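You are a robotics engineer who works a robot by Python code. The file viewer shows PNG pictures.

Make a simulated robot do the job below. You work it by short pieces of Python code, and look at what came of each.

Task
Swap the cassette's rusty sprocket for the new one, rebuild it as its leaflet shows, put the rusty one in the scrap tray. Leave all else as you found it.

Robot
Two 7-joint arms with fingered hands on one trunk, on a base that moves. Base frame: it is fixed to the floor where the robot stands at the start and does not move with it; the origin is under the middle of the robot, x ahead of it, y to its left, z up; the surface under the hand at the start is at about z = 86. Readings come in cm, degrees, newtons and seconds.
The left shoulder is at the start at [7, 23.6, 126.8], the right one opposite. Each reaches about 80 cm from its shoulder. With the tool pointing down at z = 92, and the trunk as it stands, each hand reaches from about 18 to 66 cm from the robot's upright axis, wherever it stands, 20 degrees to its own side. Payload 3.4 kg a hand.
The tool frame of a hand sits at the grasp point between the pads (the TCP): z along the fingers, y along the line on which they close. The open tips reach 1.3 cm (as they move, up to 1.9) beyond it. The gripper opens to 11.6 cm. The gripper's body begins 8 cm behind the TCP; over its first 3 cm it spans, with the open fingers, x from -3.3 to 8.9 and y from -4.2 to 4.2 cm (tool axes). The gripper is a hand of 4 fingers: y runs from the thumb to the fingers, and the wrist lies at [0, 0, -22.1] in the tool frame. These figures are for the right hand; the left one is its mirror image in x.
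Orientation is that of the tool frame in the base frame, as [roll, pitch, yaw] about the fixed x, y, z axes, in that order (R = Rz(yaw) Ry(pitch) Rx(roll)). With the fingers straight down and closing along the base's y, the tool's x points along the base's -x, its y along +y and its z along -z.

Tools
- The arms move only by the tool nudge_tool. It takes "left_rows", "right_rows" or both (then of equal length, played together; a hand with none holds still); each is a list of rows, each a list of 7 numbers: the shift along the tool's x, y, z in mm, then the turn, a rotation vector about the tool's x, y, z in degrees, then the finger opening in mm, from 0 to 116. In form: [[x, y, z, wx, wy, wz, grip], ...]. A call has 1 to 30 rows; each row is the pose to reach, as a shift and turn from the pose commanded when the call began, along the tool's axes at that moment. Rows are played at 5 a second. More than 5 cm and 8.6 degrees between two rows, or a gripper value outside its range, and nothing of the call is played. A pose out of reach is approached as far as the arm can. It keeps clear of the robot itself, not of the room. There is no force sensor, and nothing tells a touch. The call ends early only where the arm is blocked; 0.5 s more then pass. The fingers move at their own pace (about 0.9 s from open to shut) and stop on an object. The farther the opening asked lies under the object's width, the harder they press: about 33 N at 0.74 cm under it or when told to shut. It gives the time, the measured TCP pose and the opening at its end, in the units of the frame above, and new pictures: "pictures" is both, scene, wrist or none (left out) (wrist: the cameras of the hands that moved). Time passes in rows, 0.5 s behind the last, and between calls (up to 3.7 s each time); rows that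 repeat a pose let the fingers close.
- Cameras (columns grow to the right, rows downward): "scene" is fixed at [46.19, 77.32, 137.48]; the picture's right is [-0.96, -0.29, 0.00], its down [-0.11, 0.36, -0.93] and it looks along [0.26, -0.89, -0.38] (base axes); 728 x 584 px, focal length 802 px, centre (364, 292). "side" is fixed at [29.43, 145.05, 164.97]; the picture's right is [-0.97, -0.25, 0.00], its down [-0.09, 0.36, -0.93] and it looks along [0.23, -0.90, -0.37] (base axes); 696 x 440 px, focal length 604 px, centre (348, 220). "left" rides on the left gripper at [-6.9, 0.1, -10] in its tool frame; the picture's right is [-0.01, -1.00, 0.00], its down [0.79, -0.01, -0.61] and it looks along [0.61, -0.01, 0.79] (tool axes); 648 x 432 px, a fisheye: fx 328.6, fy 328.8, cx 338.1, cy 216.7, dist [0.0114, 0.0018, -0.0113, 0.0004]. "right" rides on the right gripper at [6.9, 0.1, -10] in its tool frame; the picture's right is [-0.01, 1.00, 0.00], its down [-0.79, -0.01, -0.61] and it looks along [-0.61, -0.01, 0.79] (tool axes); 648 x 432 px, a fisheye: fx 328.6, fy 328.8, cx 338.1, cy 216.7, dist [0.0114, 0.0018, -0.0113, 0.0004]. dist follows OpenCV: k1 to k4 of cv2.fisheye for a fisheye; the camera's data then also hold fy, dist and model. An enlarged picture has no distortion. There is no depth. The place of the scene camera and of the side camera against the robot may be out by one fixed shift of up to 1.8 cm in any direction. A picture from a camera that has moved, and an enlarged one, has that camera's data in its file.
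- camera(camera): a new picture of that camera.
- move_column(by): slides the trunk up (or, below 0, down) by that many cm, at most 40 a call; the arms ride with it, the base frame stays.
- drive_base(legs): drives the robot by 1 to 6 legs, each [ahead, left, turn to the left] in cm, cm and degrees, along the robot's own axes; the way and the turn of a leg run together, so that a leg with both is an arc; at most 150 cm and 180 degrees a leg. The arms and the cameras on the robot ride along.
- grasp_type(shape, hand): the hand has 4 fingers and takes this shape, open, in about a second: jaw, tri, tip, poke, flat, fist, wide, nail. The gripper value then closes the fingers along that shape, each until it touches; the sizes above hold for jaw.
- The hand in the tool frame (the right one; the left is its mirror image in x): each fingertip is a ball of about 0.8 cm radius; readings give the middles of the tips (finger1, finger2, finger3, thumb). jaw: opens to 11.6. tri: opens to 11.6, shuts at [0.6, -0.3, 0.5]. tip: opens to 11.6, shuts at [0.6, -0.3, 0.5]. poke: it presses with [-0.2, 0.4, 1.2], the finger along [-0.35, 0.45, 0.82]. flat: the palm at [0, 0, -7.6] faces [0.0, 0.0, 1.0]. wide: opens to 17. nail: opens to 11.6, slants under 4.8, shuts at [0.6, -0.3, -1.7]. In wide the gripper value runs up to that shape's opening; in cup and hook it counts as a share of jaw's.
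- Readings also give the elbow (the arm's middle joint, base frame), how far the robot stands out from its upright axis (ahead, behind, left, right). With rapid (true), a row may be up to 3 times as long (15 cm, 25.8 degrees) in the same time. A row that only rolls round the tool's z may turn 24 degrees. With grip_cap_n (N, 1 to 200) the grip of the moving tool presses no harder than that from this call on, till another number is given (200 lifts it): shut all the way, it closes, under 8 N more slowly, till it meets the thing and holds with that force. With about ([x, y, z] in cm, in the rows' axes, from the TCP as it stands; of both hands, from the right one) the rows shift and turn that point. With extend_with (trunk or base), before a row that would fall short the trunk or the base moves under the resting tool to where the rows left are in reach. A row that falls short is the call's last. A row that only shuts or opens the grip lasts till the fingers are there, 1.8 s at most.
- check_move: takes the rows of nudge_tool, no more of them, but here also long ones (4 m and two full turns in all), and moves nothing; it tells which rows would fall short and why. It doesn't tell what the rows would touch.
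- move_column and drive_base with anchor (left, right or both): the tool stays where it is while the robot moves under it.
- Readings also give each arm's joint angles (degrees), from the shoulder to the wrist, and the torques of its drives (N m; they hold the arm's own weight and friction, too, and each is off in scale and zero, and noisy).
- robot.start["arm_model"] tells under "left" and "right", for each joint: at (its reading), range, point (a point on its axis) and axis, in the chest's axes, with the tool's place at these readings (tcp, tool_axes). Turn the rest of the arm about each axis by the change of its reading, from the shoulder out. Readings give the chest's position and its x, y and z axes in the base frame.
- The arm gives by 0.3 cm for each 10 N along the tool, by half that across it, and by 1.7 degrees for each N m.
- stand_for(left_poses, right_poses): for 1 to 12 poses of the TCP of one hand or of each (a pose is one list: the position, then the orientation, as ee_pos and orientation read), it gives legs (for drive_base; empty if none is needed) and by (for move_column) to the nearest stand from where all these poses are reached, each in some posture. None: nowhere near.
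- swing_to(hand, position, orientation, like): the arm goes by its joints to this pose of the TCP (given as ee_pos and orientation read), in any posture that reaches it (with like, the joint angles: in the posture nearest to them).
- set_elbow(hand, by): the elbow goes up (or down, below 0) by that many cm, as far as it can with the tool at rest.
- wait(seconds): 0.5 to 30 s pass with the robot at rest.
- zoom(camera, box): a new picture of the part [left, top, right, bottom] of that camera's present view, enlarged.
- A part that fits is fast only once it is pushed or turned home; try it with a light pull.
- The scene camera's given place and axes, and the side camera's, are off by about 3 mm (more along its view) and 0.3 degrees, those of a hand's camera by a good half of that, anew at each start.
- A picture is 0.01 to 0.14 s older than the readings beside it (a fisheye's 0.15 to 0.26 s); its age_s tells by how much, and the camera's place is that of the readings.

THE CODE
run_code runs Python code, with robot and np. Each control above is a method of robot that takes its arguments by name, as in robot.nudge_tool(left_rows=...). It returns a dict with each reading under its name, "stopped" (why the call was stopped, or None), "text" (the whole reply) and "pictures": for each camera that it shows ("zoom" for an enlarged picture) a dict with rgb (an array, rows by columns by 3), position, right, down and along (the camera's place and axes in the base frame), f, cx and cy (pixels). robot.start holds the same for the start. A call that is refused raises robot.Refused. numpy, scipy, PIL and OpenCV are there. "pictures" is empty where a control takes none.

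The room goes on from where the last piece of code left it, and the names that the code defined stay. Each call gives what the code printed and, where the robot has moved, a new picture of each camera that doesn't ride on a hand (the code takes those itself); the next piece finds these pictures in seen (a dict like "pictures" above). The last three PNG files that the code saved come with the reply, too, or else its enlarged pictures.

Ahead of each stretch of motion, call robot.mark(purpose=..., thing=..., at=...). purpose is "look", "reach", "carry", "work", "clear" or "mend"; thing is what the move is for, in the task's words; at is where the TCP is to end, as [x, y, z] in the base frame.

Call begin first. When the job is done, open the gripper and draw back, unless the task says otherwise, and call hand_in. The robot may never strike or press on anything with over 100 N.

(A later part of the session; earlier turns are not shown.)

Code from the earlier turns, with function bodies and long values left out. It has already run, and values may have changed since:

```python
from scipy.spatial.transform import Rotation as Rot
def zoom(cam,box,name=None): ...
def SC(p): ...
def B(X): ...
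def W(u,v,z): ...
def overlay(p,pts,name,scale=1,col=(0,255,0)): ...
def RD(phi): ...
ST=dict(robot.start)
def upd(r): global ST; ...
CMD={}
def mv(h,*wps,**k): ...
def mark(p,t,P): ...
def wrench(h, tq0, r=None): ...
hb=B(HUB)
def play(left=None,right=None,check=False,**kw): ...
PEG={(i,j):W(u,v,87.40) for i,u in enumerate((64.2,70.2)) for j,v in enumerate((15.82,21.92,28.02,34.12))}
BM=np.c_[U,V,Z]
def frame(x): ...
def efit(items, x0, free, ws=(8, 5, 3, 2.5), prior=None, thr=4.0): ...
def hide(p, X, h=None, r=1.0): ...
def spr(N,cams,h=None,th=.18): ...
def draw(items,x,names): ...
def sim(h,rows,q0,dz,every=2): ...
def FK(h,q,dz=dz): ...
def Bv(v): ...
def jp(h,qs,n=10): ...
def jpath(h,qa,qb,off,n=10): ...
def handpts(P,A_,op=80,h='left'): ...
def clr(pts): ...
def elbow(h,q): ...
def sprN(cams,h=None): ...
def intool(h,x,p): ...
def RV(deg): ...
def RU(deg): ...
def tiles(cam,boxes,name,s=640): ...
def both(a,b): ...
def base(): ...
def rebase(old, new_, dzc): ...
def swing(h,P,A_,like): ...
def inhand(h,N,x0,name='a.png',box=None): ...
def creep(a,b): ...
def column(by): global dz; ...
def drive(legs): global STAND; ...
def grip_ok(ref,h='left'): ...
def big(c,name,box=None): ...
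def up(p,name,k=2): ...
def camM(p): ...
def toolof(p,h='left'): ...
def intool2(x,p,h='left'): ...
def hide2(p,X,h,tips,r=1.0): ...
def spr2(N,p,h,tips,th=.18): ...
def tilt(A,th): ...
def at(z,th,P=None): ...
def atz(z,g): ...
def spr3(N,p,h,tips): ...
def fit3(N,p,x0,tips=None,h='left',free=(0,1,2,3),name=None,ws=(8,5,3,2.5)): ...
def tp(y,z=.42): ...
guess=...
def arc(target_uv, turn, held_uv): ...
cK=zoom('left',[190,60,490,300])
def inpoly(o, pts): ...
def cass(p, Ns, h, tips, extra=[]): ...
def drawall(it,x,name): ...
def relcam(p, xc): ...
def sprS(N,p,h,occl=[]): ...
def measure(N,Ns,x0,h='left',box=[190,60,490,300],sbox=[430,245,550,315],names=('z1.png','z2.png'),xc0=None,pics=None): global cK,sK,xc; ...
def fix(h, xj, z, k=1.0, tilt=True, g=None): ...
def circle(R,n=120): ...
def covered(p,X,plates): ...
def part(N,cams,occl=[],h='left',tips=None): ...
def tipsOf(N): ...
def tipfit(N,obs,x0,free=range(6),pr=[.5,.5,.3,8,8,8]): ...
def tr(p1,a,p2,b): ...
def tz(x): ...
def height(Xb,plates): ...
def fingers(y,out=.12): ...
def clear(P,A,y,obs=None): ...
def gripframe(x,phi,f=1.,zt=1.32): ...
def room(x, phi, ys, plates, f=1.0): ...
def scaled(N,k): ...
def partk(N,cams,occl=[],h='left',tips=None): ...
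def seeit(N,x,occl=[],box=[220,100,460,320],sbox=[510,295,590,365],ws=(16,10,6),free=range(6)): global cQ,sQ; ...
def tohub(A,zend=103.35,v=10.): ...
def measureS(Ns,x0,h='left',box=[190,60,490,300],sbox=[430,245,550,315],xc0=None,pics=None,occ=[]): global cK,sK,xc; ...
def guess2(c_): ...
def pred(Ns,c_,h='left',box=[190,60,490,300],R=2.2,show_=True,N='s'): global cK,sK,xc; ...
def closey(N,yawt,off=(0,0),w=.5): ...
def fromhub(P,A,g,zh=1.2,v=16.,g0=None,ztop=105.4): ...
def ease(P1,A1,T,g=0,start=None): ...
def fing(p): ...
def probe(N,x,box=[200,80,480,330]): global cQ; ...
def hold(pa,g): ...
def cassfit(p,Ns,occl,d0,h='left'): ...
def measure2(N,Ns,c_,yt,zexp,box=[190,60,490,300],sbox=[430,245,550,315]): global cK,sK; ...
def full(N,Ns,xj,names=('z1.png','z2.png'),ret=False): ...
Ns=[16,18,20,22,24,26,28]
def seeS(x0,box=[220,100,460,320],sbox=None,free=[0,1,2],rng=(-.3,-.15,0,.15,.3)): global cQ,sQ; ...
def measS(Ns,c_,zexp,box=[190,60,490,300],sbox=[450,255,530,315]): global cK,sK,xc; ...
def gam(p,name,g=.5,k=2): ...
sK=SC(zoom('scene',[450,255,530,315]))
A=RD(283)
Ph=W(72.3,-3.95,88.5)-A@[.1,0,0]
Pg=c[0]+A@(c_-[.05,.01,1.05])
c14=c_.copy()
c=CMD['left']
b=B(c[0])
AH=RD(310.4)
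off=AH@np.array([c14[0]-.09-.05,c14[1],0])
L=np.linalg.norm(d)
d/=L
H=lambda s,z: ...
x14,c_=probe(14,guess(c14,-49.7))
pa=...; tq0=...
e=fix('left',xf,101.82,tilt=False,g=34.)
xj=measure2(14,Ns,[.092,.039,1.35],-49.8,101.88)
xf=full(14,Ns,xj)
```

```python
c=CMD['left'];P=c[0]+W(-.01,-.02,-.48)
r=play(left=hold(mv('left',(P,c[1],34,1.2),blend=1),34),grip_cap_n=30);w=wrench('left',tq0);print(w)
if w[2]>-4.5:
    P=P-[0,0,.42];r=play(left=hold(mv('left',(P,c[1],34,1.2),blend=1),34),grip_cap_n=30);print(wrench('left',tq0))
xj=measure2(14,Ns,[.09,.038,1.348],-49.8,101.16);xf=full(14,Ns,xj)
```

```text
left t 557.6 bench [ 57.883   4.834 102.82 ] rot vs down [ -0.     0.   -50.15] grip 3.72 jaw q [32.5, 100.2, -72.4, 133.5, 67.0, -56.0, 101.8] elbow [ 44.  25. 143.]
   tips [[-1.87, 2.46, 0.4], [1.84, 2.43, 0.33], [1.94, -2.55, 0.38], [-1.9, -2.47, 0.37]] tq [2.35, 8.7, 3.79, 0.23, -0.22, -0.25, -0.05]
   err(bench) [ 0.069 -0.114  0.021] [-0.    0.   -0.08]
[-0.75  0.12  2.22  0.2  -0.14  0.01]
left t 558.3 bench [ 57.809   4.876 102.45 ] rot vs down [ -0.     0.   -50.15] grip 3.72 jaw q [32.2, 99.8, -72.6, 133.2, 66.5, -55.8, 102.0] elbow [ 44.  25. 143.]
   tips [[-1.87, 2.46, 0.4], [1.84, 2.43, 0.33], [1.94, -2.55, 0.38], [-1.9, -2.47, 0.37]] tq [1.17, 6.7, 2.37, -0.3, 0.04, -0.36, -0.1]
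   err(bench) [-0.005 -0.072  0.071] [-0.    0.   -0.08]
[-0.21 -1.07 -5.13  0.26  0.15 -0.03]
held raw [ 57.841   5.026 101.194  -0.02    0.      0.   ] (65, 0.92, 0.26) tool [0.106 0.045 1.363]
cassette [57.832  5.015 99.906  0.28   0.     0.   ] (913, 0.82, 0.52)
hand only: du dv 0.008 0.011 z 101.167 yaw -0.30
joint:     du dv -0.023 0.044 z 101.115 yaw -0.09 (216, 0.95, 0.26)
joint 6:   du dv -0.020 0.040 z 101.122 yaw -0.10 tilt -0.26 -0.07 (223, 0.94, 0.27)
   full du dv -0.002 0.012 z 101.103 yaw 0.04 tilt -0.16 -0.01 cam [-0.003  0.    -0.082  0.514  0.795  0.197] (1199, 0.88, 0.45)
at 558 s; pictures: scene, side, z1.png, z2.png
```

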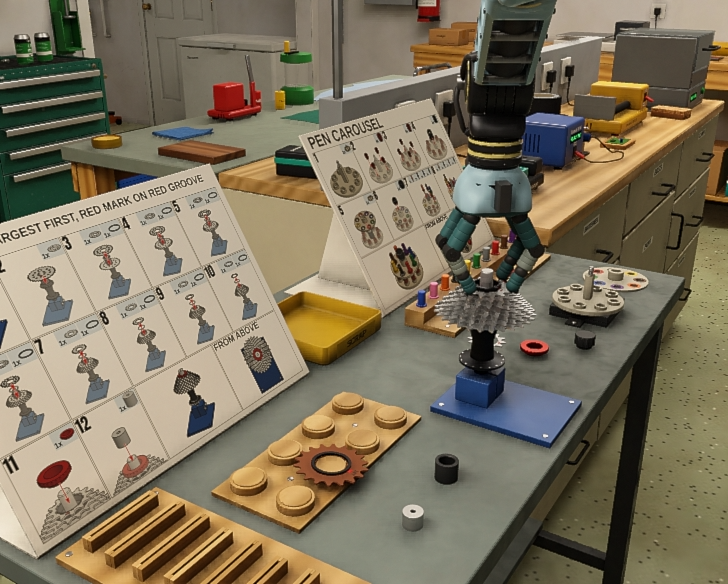

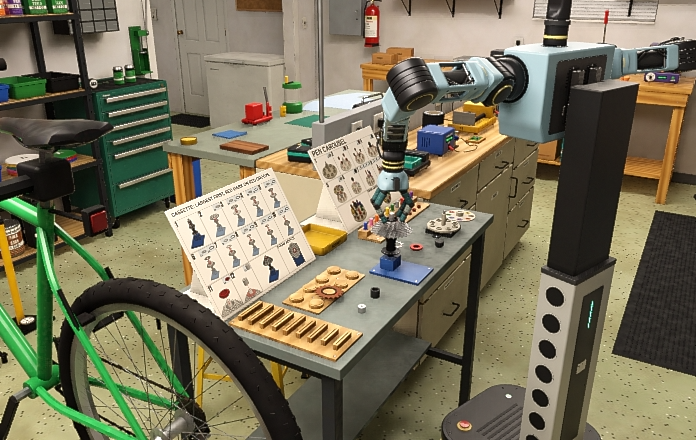

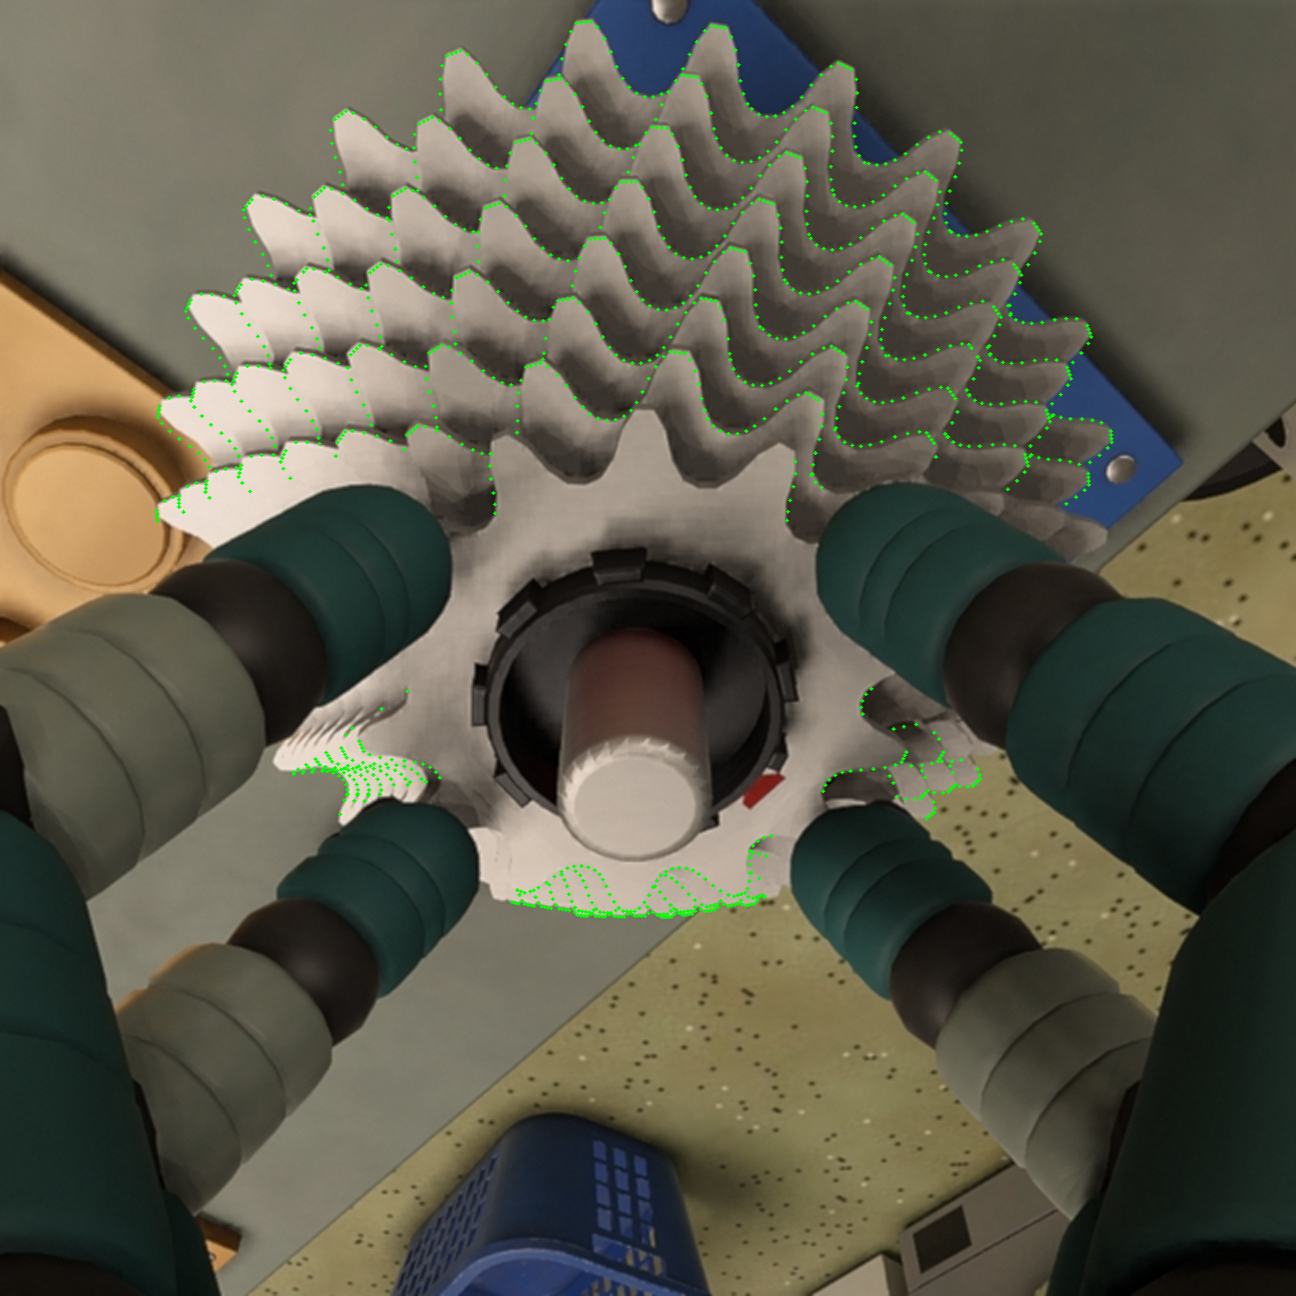

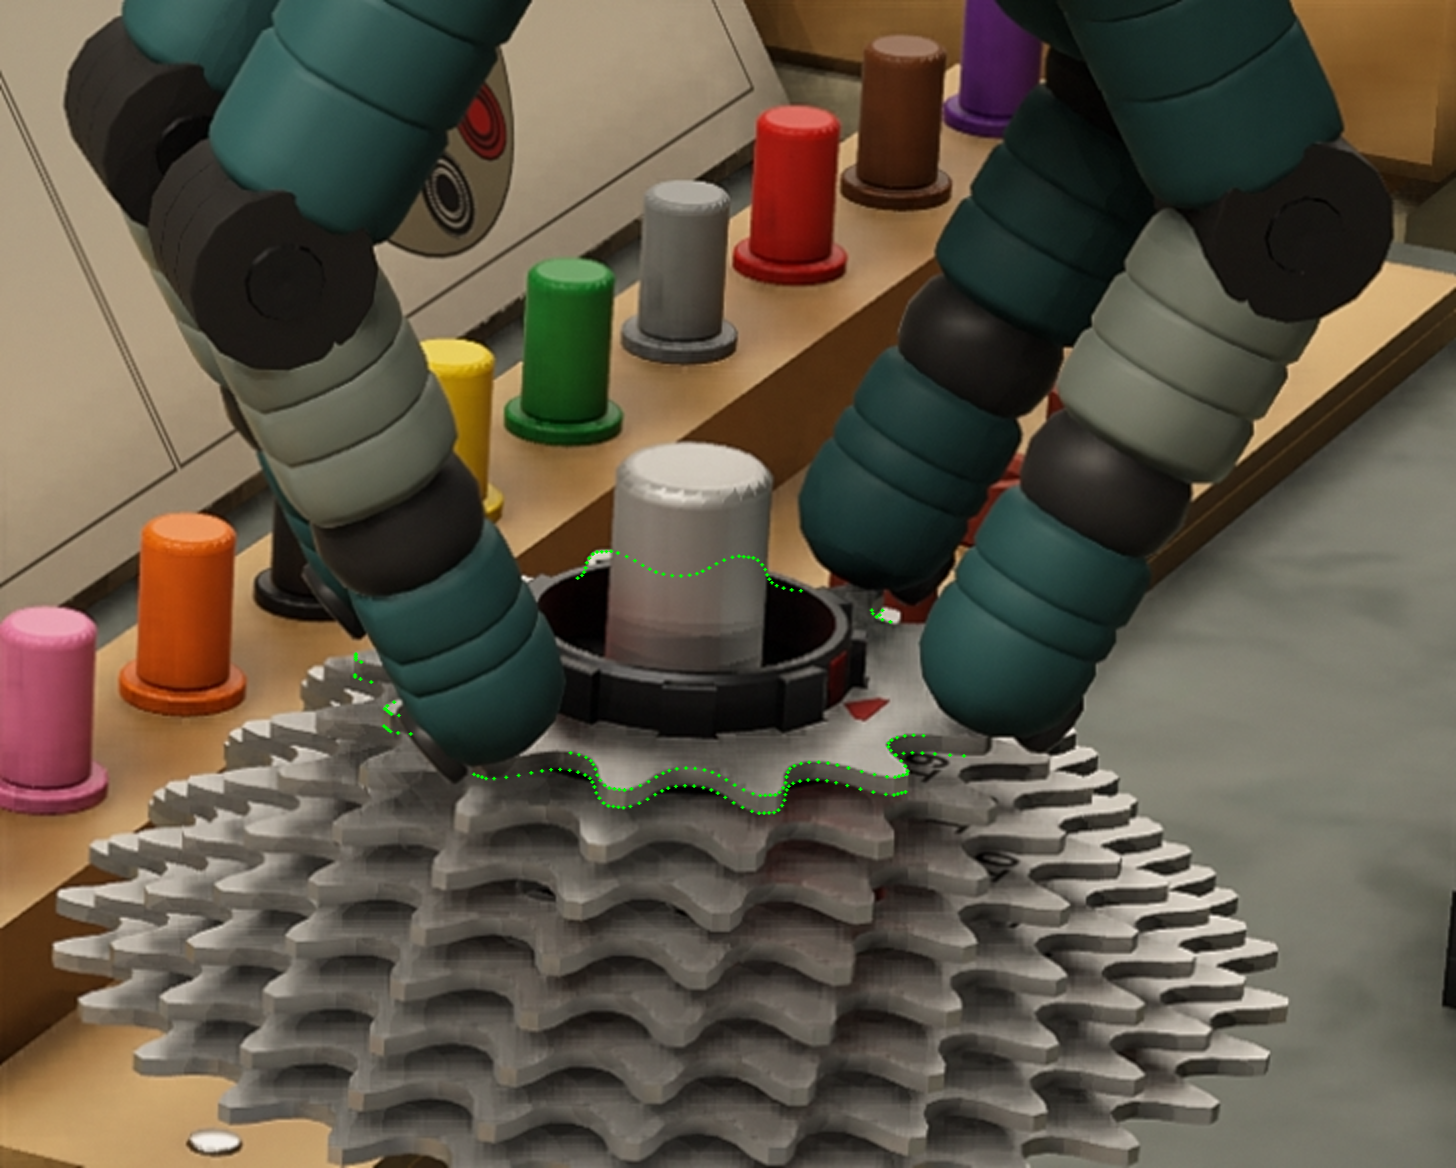

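```python
c=CMD['left'];mark('clear','14T sprocket',c[0]+[0,0,3])
r=play(left=[[c[0]+[0,0,.1],c[1],40],[c[0]+[0,0,.3],c[1],44]],grip_cap_n=30)
Ns=[14,16,18,20,22,24,26,28]
sR=SC(zoom('scene',[285,430,380,500]))
it=part(18,[sR],h=None);res=[]
for yw in (-8,0,8):
  for du,dv in ((0,0),(.2,0),(-.2,0),(0,.3),(0,-.3)):
    x,q=efit(it,[64.33+du,27.9+dv,87.7,yw,0,0],[0,1,3,4,5],ws=(24,16,10,6,4,3),prior=[.5,.5,.2,10,4,4]);res.append((q[0]*q[1],x,q))
res.sort(key=lambda t:-t[0]);xR=res[0][1];print(xR.round(2),res[0][2])
it2=part('s',[sR],h=None);res=[]
for du,dv in ((0,0),(.2,0),(-.2,0),(0,.3),(0,-.3)):
    x,q=efit(it2,xR+[du,dv,.24,0,0,0],[0,1],ws=(24,16,10,6,4,3),prior=[.5,.5,.2,10,4,4]);res.append((q[0]*q[1],x,q))
res.sort(key=lambda t:-t[0]);xC=res[0][1];print(xC.round(2),res[0][2])
o=it(xR)[0];o2=it2(xC)[0];overlay(sR,np.r_[o[1][o[3]],o2[1][o2[3]]],'z2.png',2);print(PEG)
for phi in (230,270,310):
    print(phi,play(left=[[W(60,18,106),RD(phi),22],[W(64.33,27.9,95),RD(phi),22],[W(64.33,27.9,89.2),RD(phi),22]],check=True)[:400])
```

```text
left t 559.4 bench [ 57.685   4.987 102.51 ] rot vs down [ -0.     0.   -50.15] grip 4.59 jaw q [32.3, 100.1, -72.5, 133.5, 66.7, -55.9, 102.0] elbow [ 44.  25. 142.]
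   tips [[-1.84, 3.07, 0.49], [1.89, 3.14, 0.54], [1.93, -3.08, 0.51], [-1.89, -3.06, 0.48]] tq [3.38, 8.06, 3.77, -0.07, -0.1, -0.08, -0.1]
   err(bench) [-0.129  0.039 -0.169] [-0.    0.   -0.08]
[64.23 28.06 87.7   0.59  3.1  -1.83] (483, 0.83, 0.5)
[64.15 28.15 87.94  0.59  3.1  -1.83] (230, 0.74, 0.52)
{(0, 0): array([66.091, -1.97 , 87.4  ]), (0, 1): array([67.726,  3.907, 87.4  ]), (0, 2): array([69.362,  9.784, 87.4  ]), (0, 3): array([70.997, 15.66 , 87.4  ]), (1, 0): array([71.871, -3.578, 87.4  ]), (1, 1): array([73.507,  2.298, 87.4  ]), (1, 2): array([75.142,  8.175, 87.4  ]), (1, 3): array([76.777, 14.052, 87.4  ])}
230 every row is in reach
left fingertips at the last pose, as now bent (base frame): [[69.6, 6.0, 88.6], [72.8, 8.1, 88.6], [69.3, 13.2, 88.6], [66.1, 11.1, 88.6]]
270 every row is in reach
left fingertips at the last pose, as now bent (base frame): [[71.9, 6.9, 88.6], [73.0, 10.6, 88.6], [67.0, 12.2, 88.6], [66.0, 8.6, 88.6]]
310 every row is in reach
left fingertips at the last pose, as now bent (base frame): [[73.1, 9.1, 88.6], [71.5, 12.6, 88.6], [65.9, 10.0, 88.6], [67.4, 6.6, 88.6]]
at 559 s; pictures: scene, side, z2.png
```

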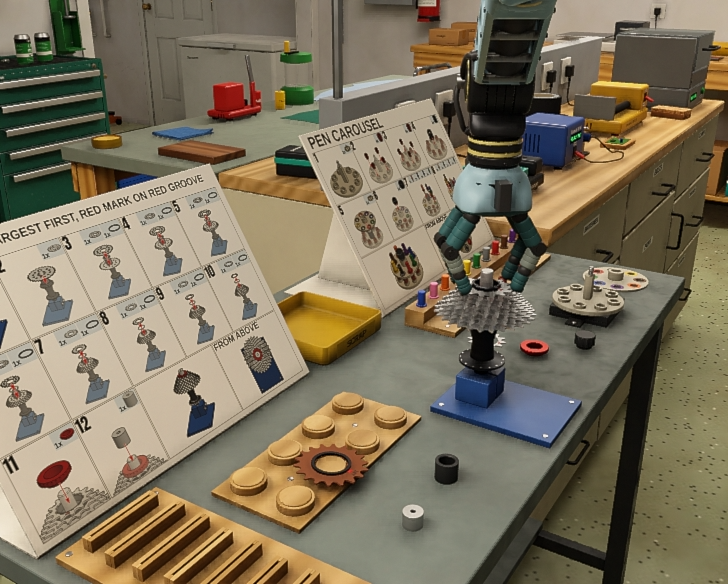

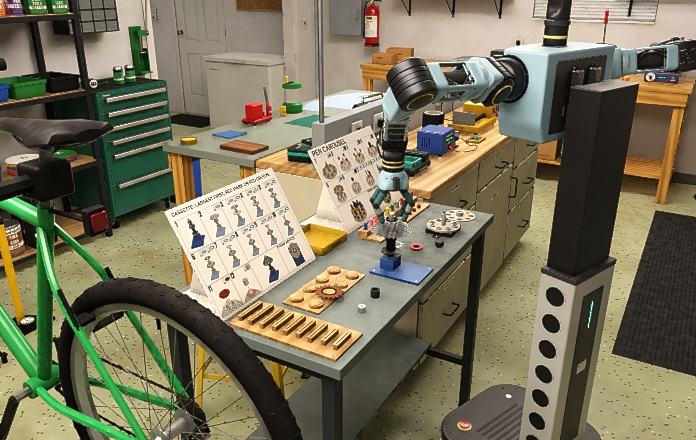

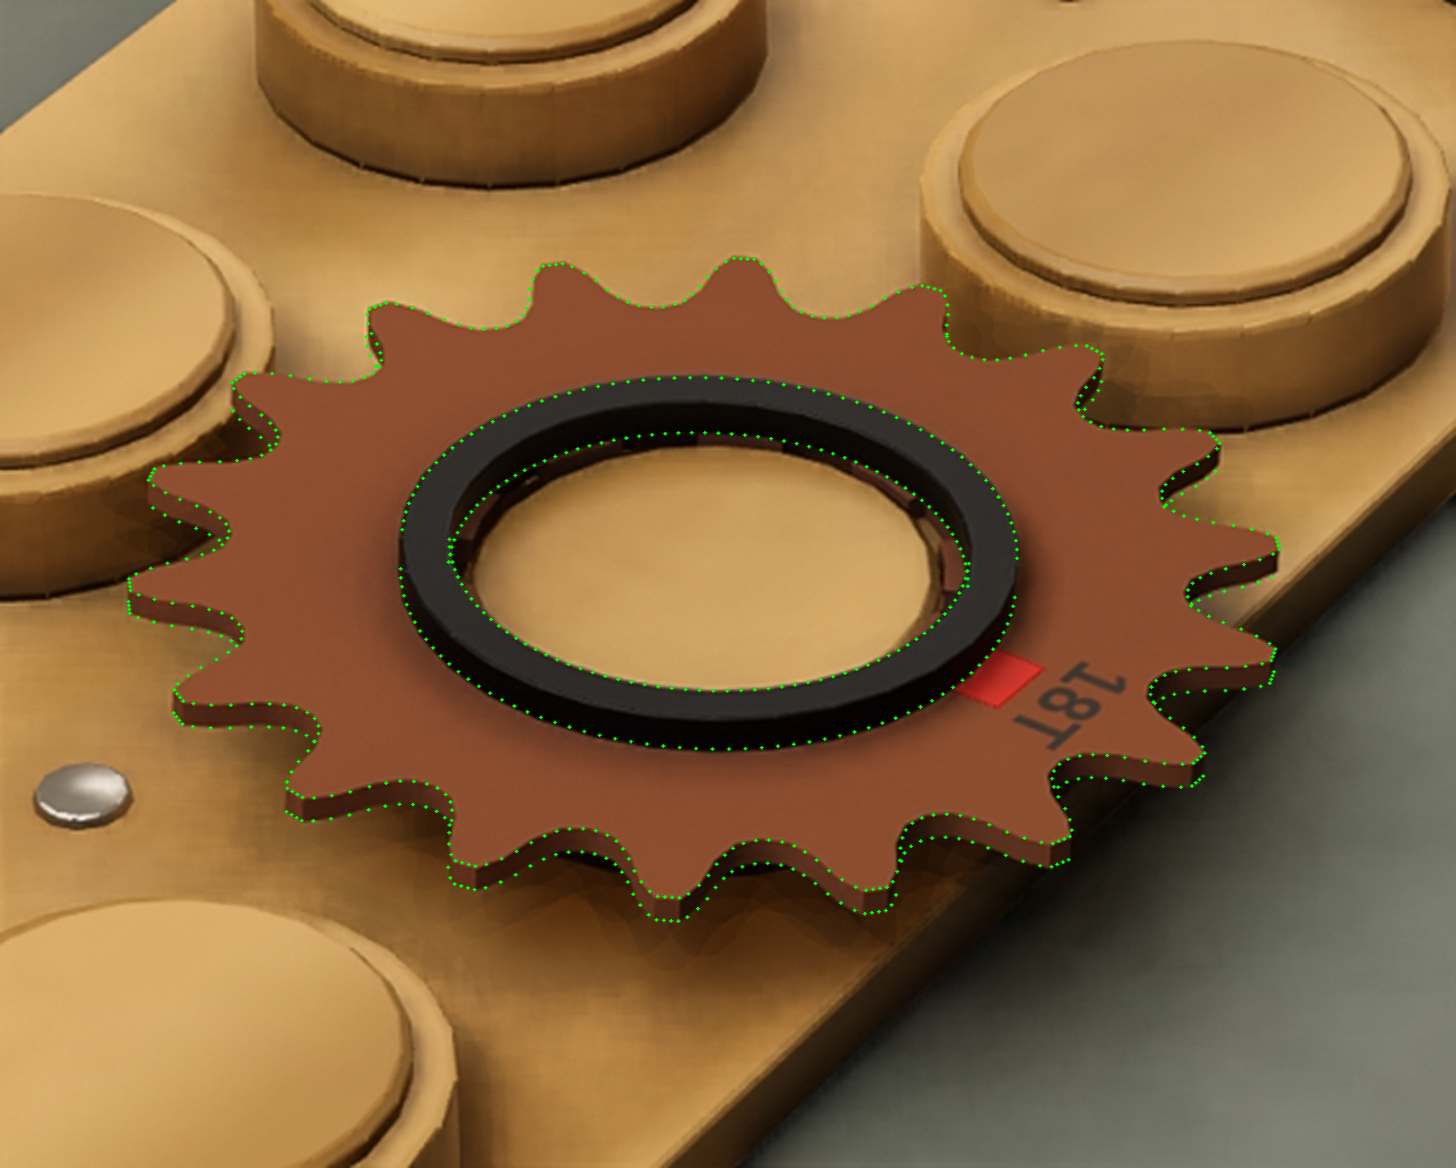

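```python
A=RD(275);Ph=W(xC[0],xC[1],90.5)-A@[.07,0,0]
pa=fromhub(Ph,A,22)
print(len(pa),play(left=pa,check=True)[:60],[clear(q[0],q[1],q[2]/20+.8)['cass'] for q in pa])
mark('reach','spacer',Ph-[0,0,1.3])
r=play(left=pa,grip_cap_n=30);tq0=np.array(ST['left_joint torques'])
xR2,cR=seeit(18,xR,box=[190,70,490,330],sbox=[285,425,380,500],ws=(24,16,10,6))
xC2,c_=seeS(np.r_[xR2[:3]+[-.08,.09,.24],0,xR2[4:]],rng=(-.15,0,.15),free=[0,1])
```

```text
15 every row is in reach
left fingertips at the last pose, as n [0.75, 1.77, 2.82, 3.23, 2.8, 1.71, 2.7, 4.88, 6.95, 9.49, 12.04, 13.55, 14.03, 14.22, 14.28]
left t 562.8 bench [64.12  28.077 90.37 ] rot vs down [ -0.24   0.07 -85.15] grip 2.09 jaw q [28.7, 87.3, -86.2, 74.2, 109.6, -34.8, 1.3] elbow [ 46.  24. 137.]
   tips [[-1.9, 1.87, 0.51], [1.98, 1.91, 0.48], [1.91, -1.86, 0.44], [-1.92, -1.93, 0.46]] tq [2.88, 11.1, 3.25, -2.56, -0.12, -0.06, 0.01]
   err(bench) [-0.034  0.    -0.13 ] [-0.06  0.22 -0.15]
[64.36 28.01 87.37  0.48  2.88 -1.86] (180, 0.89, 0.42) tool [-0.039  0.187  2.878] yaw -85.6 normal [-0.048 -0.038]
[64.272 28.161 87.606  0.     2.884 -1.86 ] (129, 0.74, 0.55) tool [0.121 0.112 2.638]
at 563 s; pictures: scene, side, z2.png, z1.png
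```

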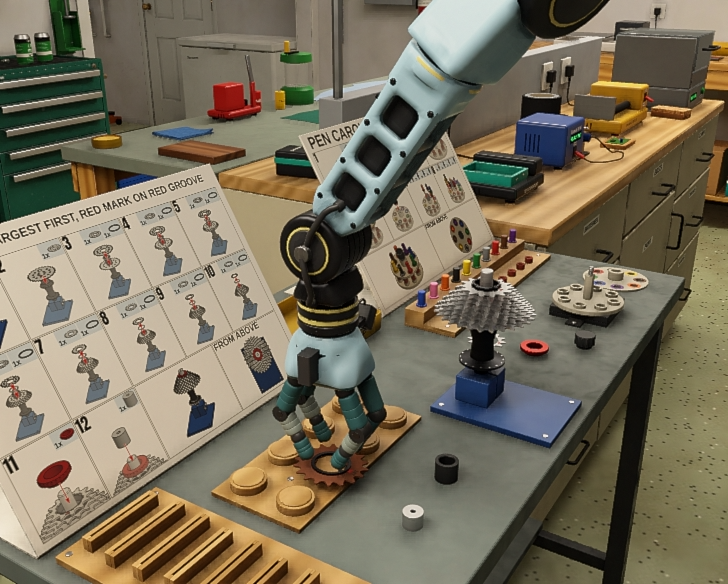

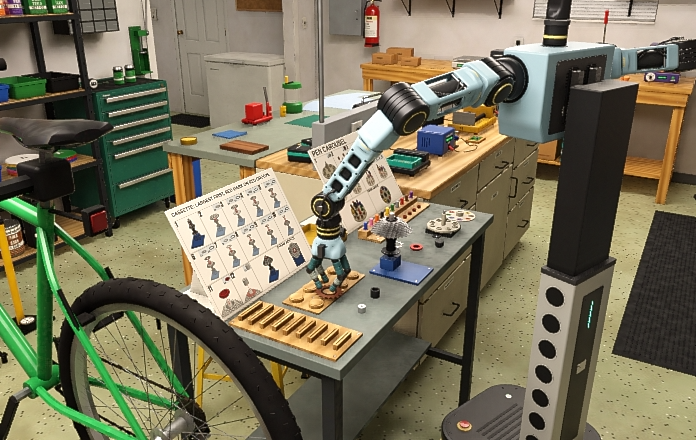

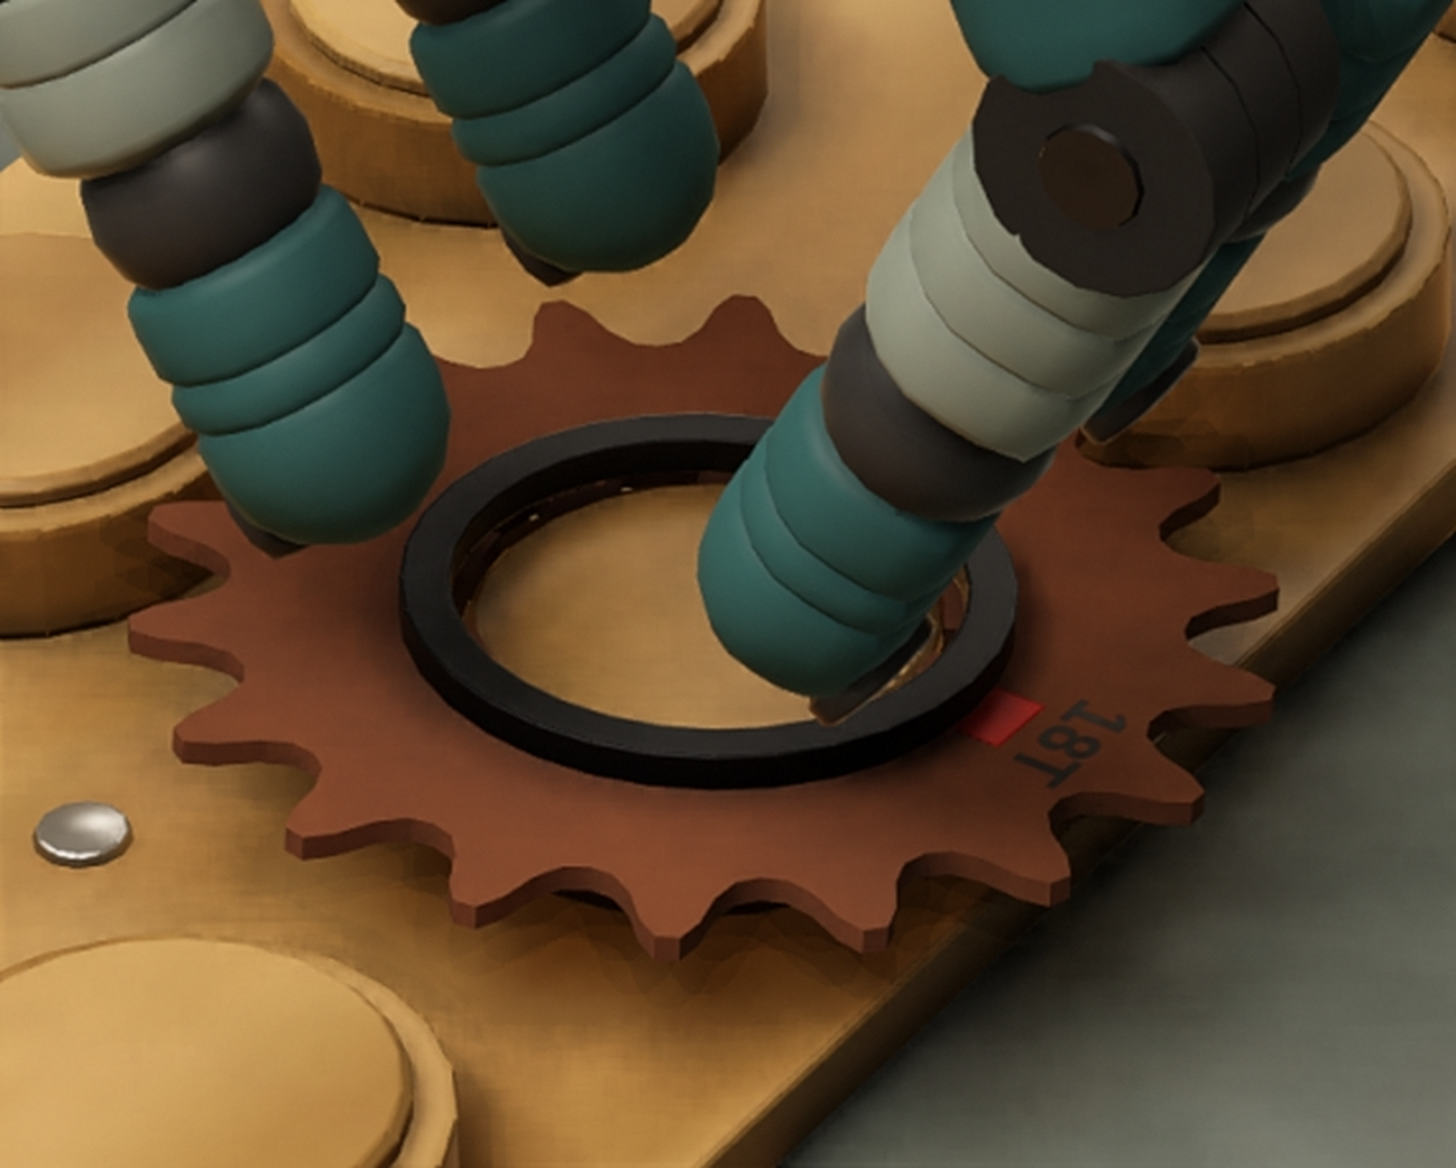

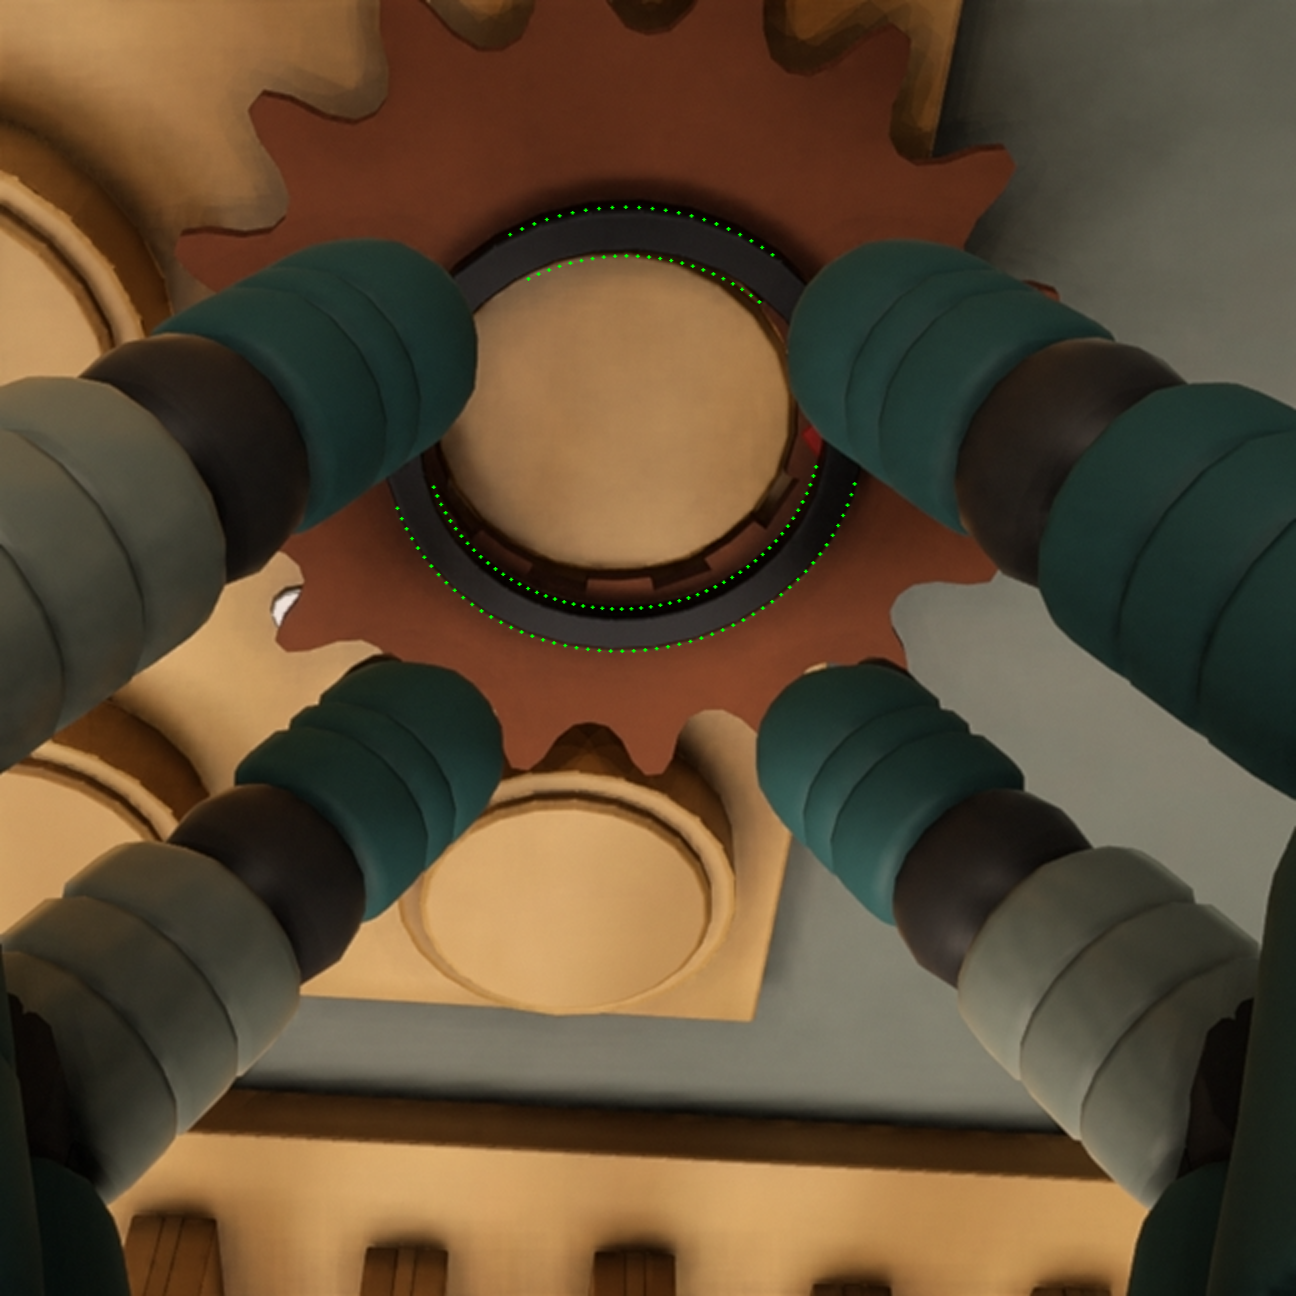

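```python
c=CMD['left'];C=c[0]+c[1]@c_
R=BM@Rot.from_euler('xy',[2.95,-1.85],degrees=True).as_matrix()@BM.T;A=R@RD(275);Pg=C-A@[.05,.02,1.17]
r=play(left=hold(mv('left',(Pg-A[:,2]*.75,A,22,2.5),(Pg,A,22,2),w=12,blend=2),22),grip_cap_n=30);print(wrench('left',tq0))
xC2,c_=seeS(guess2([.05,0.02,1.29])+[0,2.95,-1.85],rng=(-.15,0,.15),free=[0,1,2],sbox=[285,425,380,500])
```

```text
left t 564.2 bench [64.221 28.012 89.13 ] rot vs down [  3.47   0.54 -84.87] grip 2.13 jaw q [28.1, 85.9, -87.0, 75.0, 101.9, -31.0, 8.9] elbow [ 46.  24. 137.]
   tips [[-1.9, 1.87, 0.51], [1.98, 1.91, 0.48], [1.91, -1.86, 0.44], [-1.92, -1.93, 0.46]] tq [2.41, 8.95, 1.81, -1.47, -0.05, -0.09, 0.01]
   err(bench) [ 0.019 -0.084  0.104] [-0.25  0.15  0.06]
[-0.14 -1.   -5.54  0.06 -0.05 -0.01]
[64.457 28.126 87.793  0.     2.95  -1.85 ] (112, 0.87, 0.26) tool [-0.019 -0.002  1.282]
at 564 s; pictures: scene, side, z1.png, z2.png
```

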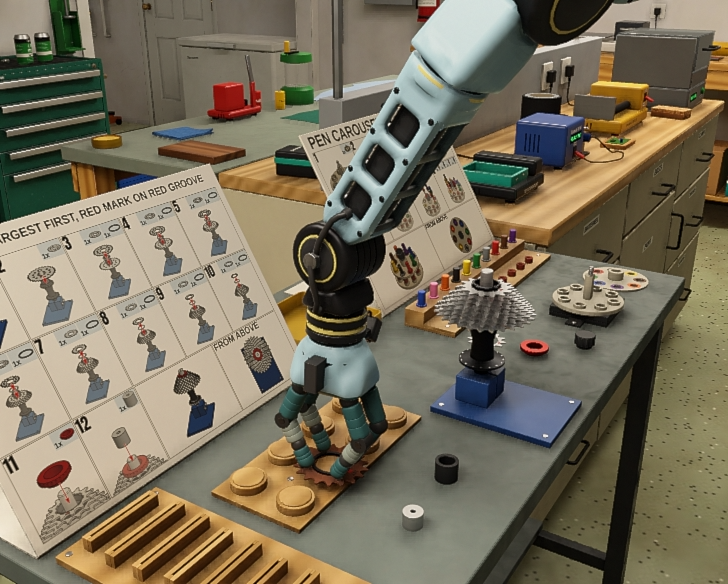

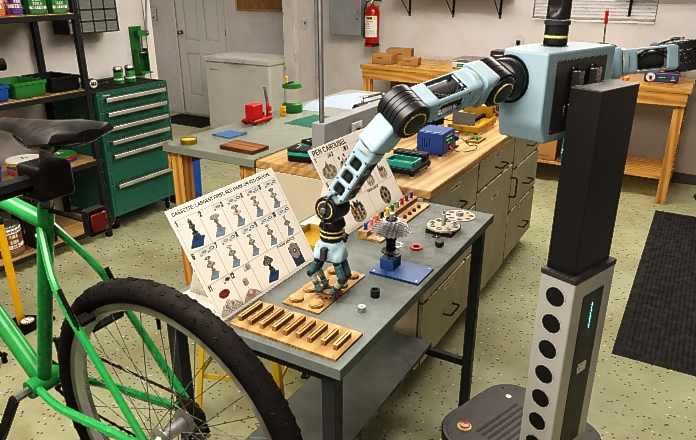

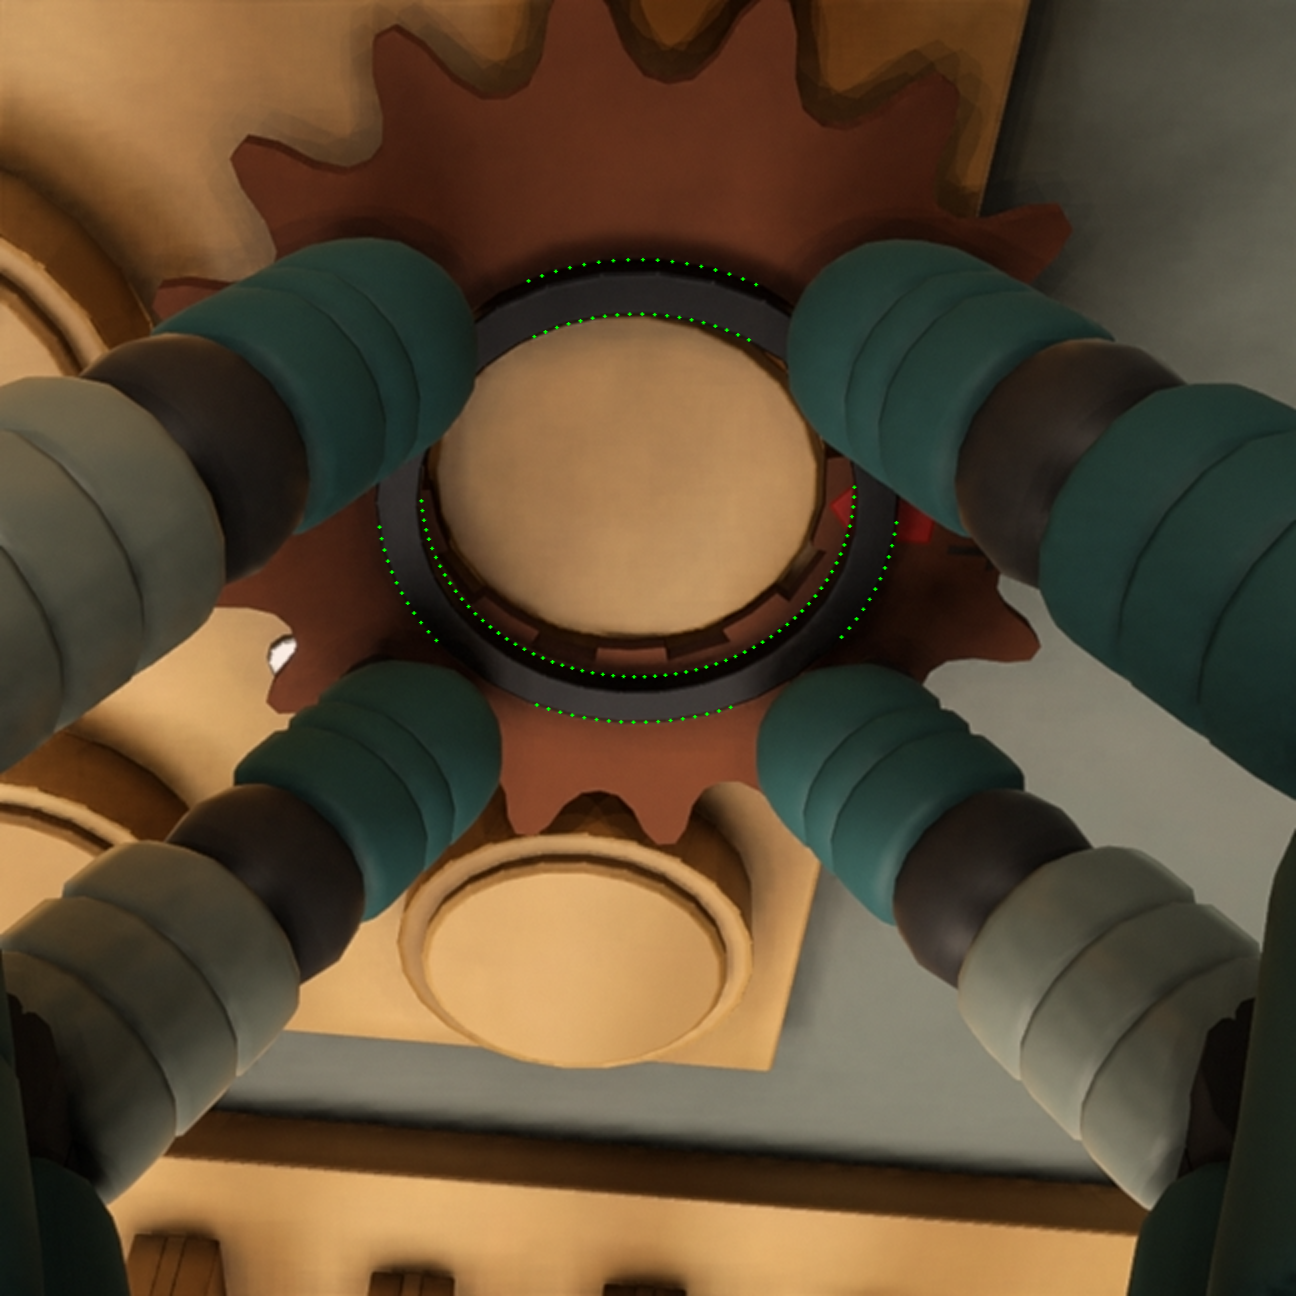

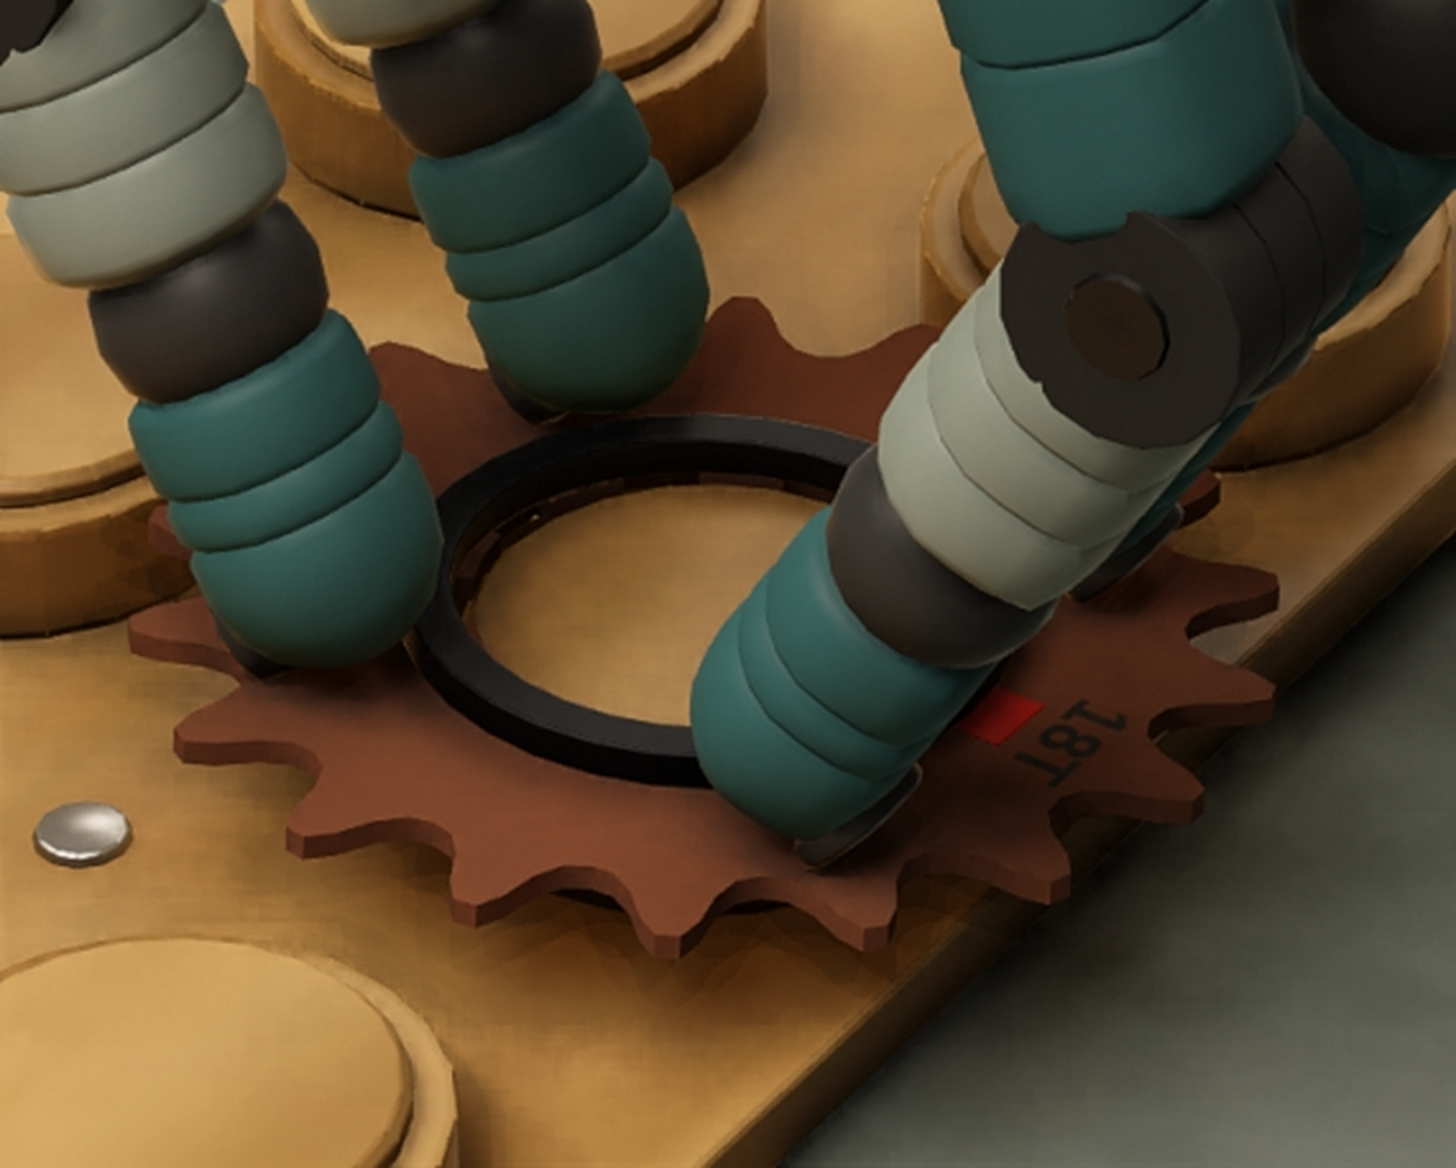

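```python
c=CMD['left'];A=c[1];P=c[0]+A@[-.04,0,0]
r=play(left=[[P,A,g] for g in (18,15,15)],grip_cap_n=12)
mark('carry','spacer',W(hb[0],hb[1],102.8))
r=play(left=ease(P-A[:,2]*1.6,A,.8,15),grip_cap_n=12)
xC2,c_=seeS(guess2([.04,0.02,1.26])+[0,2.95,-1.85],rng=(-.12,0,.12),free=[0,1,2],sbox=[285,415,380,490])
cA=c_.copy()
if abs(c_[2]-1.26)<.08 and ST['left_grip_width']>1.75:
    pa=hold(tohub(RD(275),zend=103.35,v=9),15)
    print(len(pa),play(left=pa,check=True)[:60],min(clear(q[0],q[1],1.5)['cass'] for q in pa))
    r=play(left=pa,grip_cap_n=12);tq0=np.array(ST['left_joint torques'])
    xr=measS(Ns,cA,101.95);gam(cK,'z1.png');gam(sK,'z2.png')
```

```text
left t 565.3 bench [64.327 27.968 89.06 ] rot vs down [  3.54   0.78 -84.97] grip 1.91 jaw q [28.1, 85.8, -87.1, 75.0, 101.7, -31.0, 9.1] elbow [ 47.  24. 136.]
   tips [[-1.89, 1.52, 0.44], [1.88, 1.56, 0.41], [1.93, -1.46, 0.39], [-1.94, -1.46, 0.28]] tq [2.61, 10.13, 2.12, -1.77, -0.16, -0.06, 0.06]
   err(bench) [ 0.121 -0.087  0.035] [-0.04  0.21 -0.04]
left t 566.8 bench [64.17  28.008 90.51 ] rot vs down [  3.47   0.69 -85.07] grip 1.87 jaw q [28.5, 88.7, -86.4, 78.6, 100.3, -31.9, 10.7] elbow [ 46.  24. 137.]
   tips [[-1.89, 1.52, 0.44], [1.85, 1.38, 0.48], [1.93, -1.46, 0.39], [-1.94, -1.46, 0.28]] tq [3.1, 11.9, 3.05, -2.19, -0.11, -0.19, -0.05]
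   err(bench) [ 0.016  0.035 -0.112] [-0.14  0.23 -0.14]
[64.295 28.034 89.371  0.     2.95  -1.85 ] (84, 0.94, 0.25) tool [ 0.041 -0.     1.218]
24 every row is in reach
left fingertips at the last pose, as n 1.05
left t 571.9 bench [ 57.883   4.834 103.31 ] rot vs down [  0.07   0.08 -84.95] grip 1.86 jaw q [35.5, 100.2, -74.5, 134.0, 67.1, -57.2, 66.9] elbow [ 44.  26. 143.]
   tips [[-1.87, 1.43, 0.38], [1.85, 1.38, 0.48], [1.93, -1.46, 0.39], [-1.94, -1.46, 0.28]] tq [2.48, 6.86, 3.47, -0.26, -0.13, 0.02, 0.0]
   err(bench) [ 0.071 -0.032 -0.04 ] [ 0.1  -0.02  0.05]
pred [ -0.032  -0.129 101.973] (993, 0.87, 0.42)
at 572 s; pictures: scene, side, z1.png, z2.png
```

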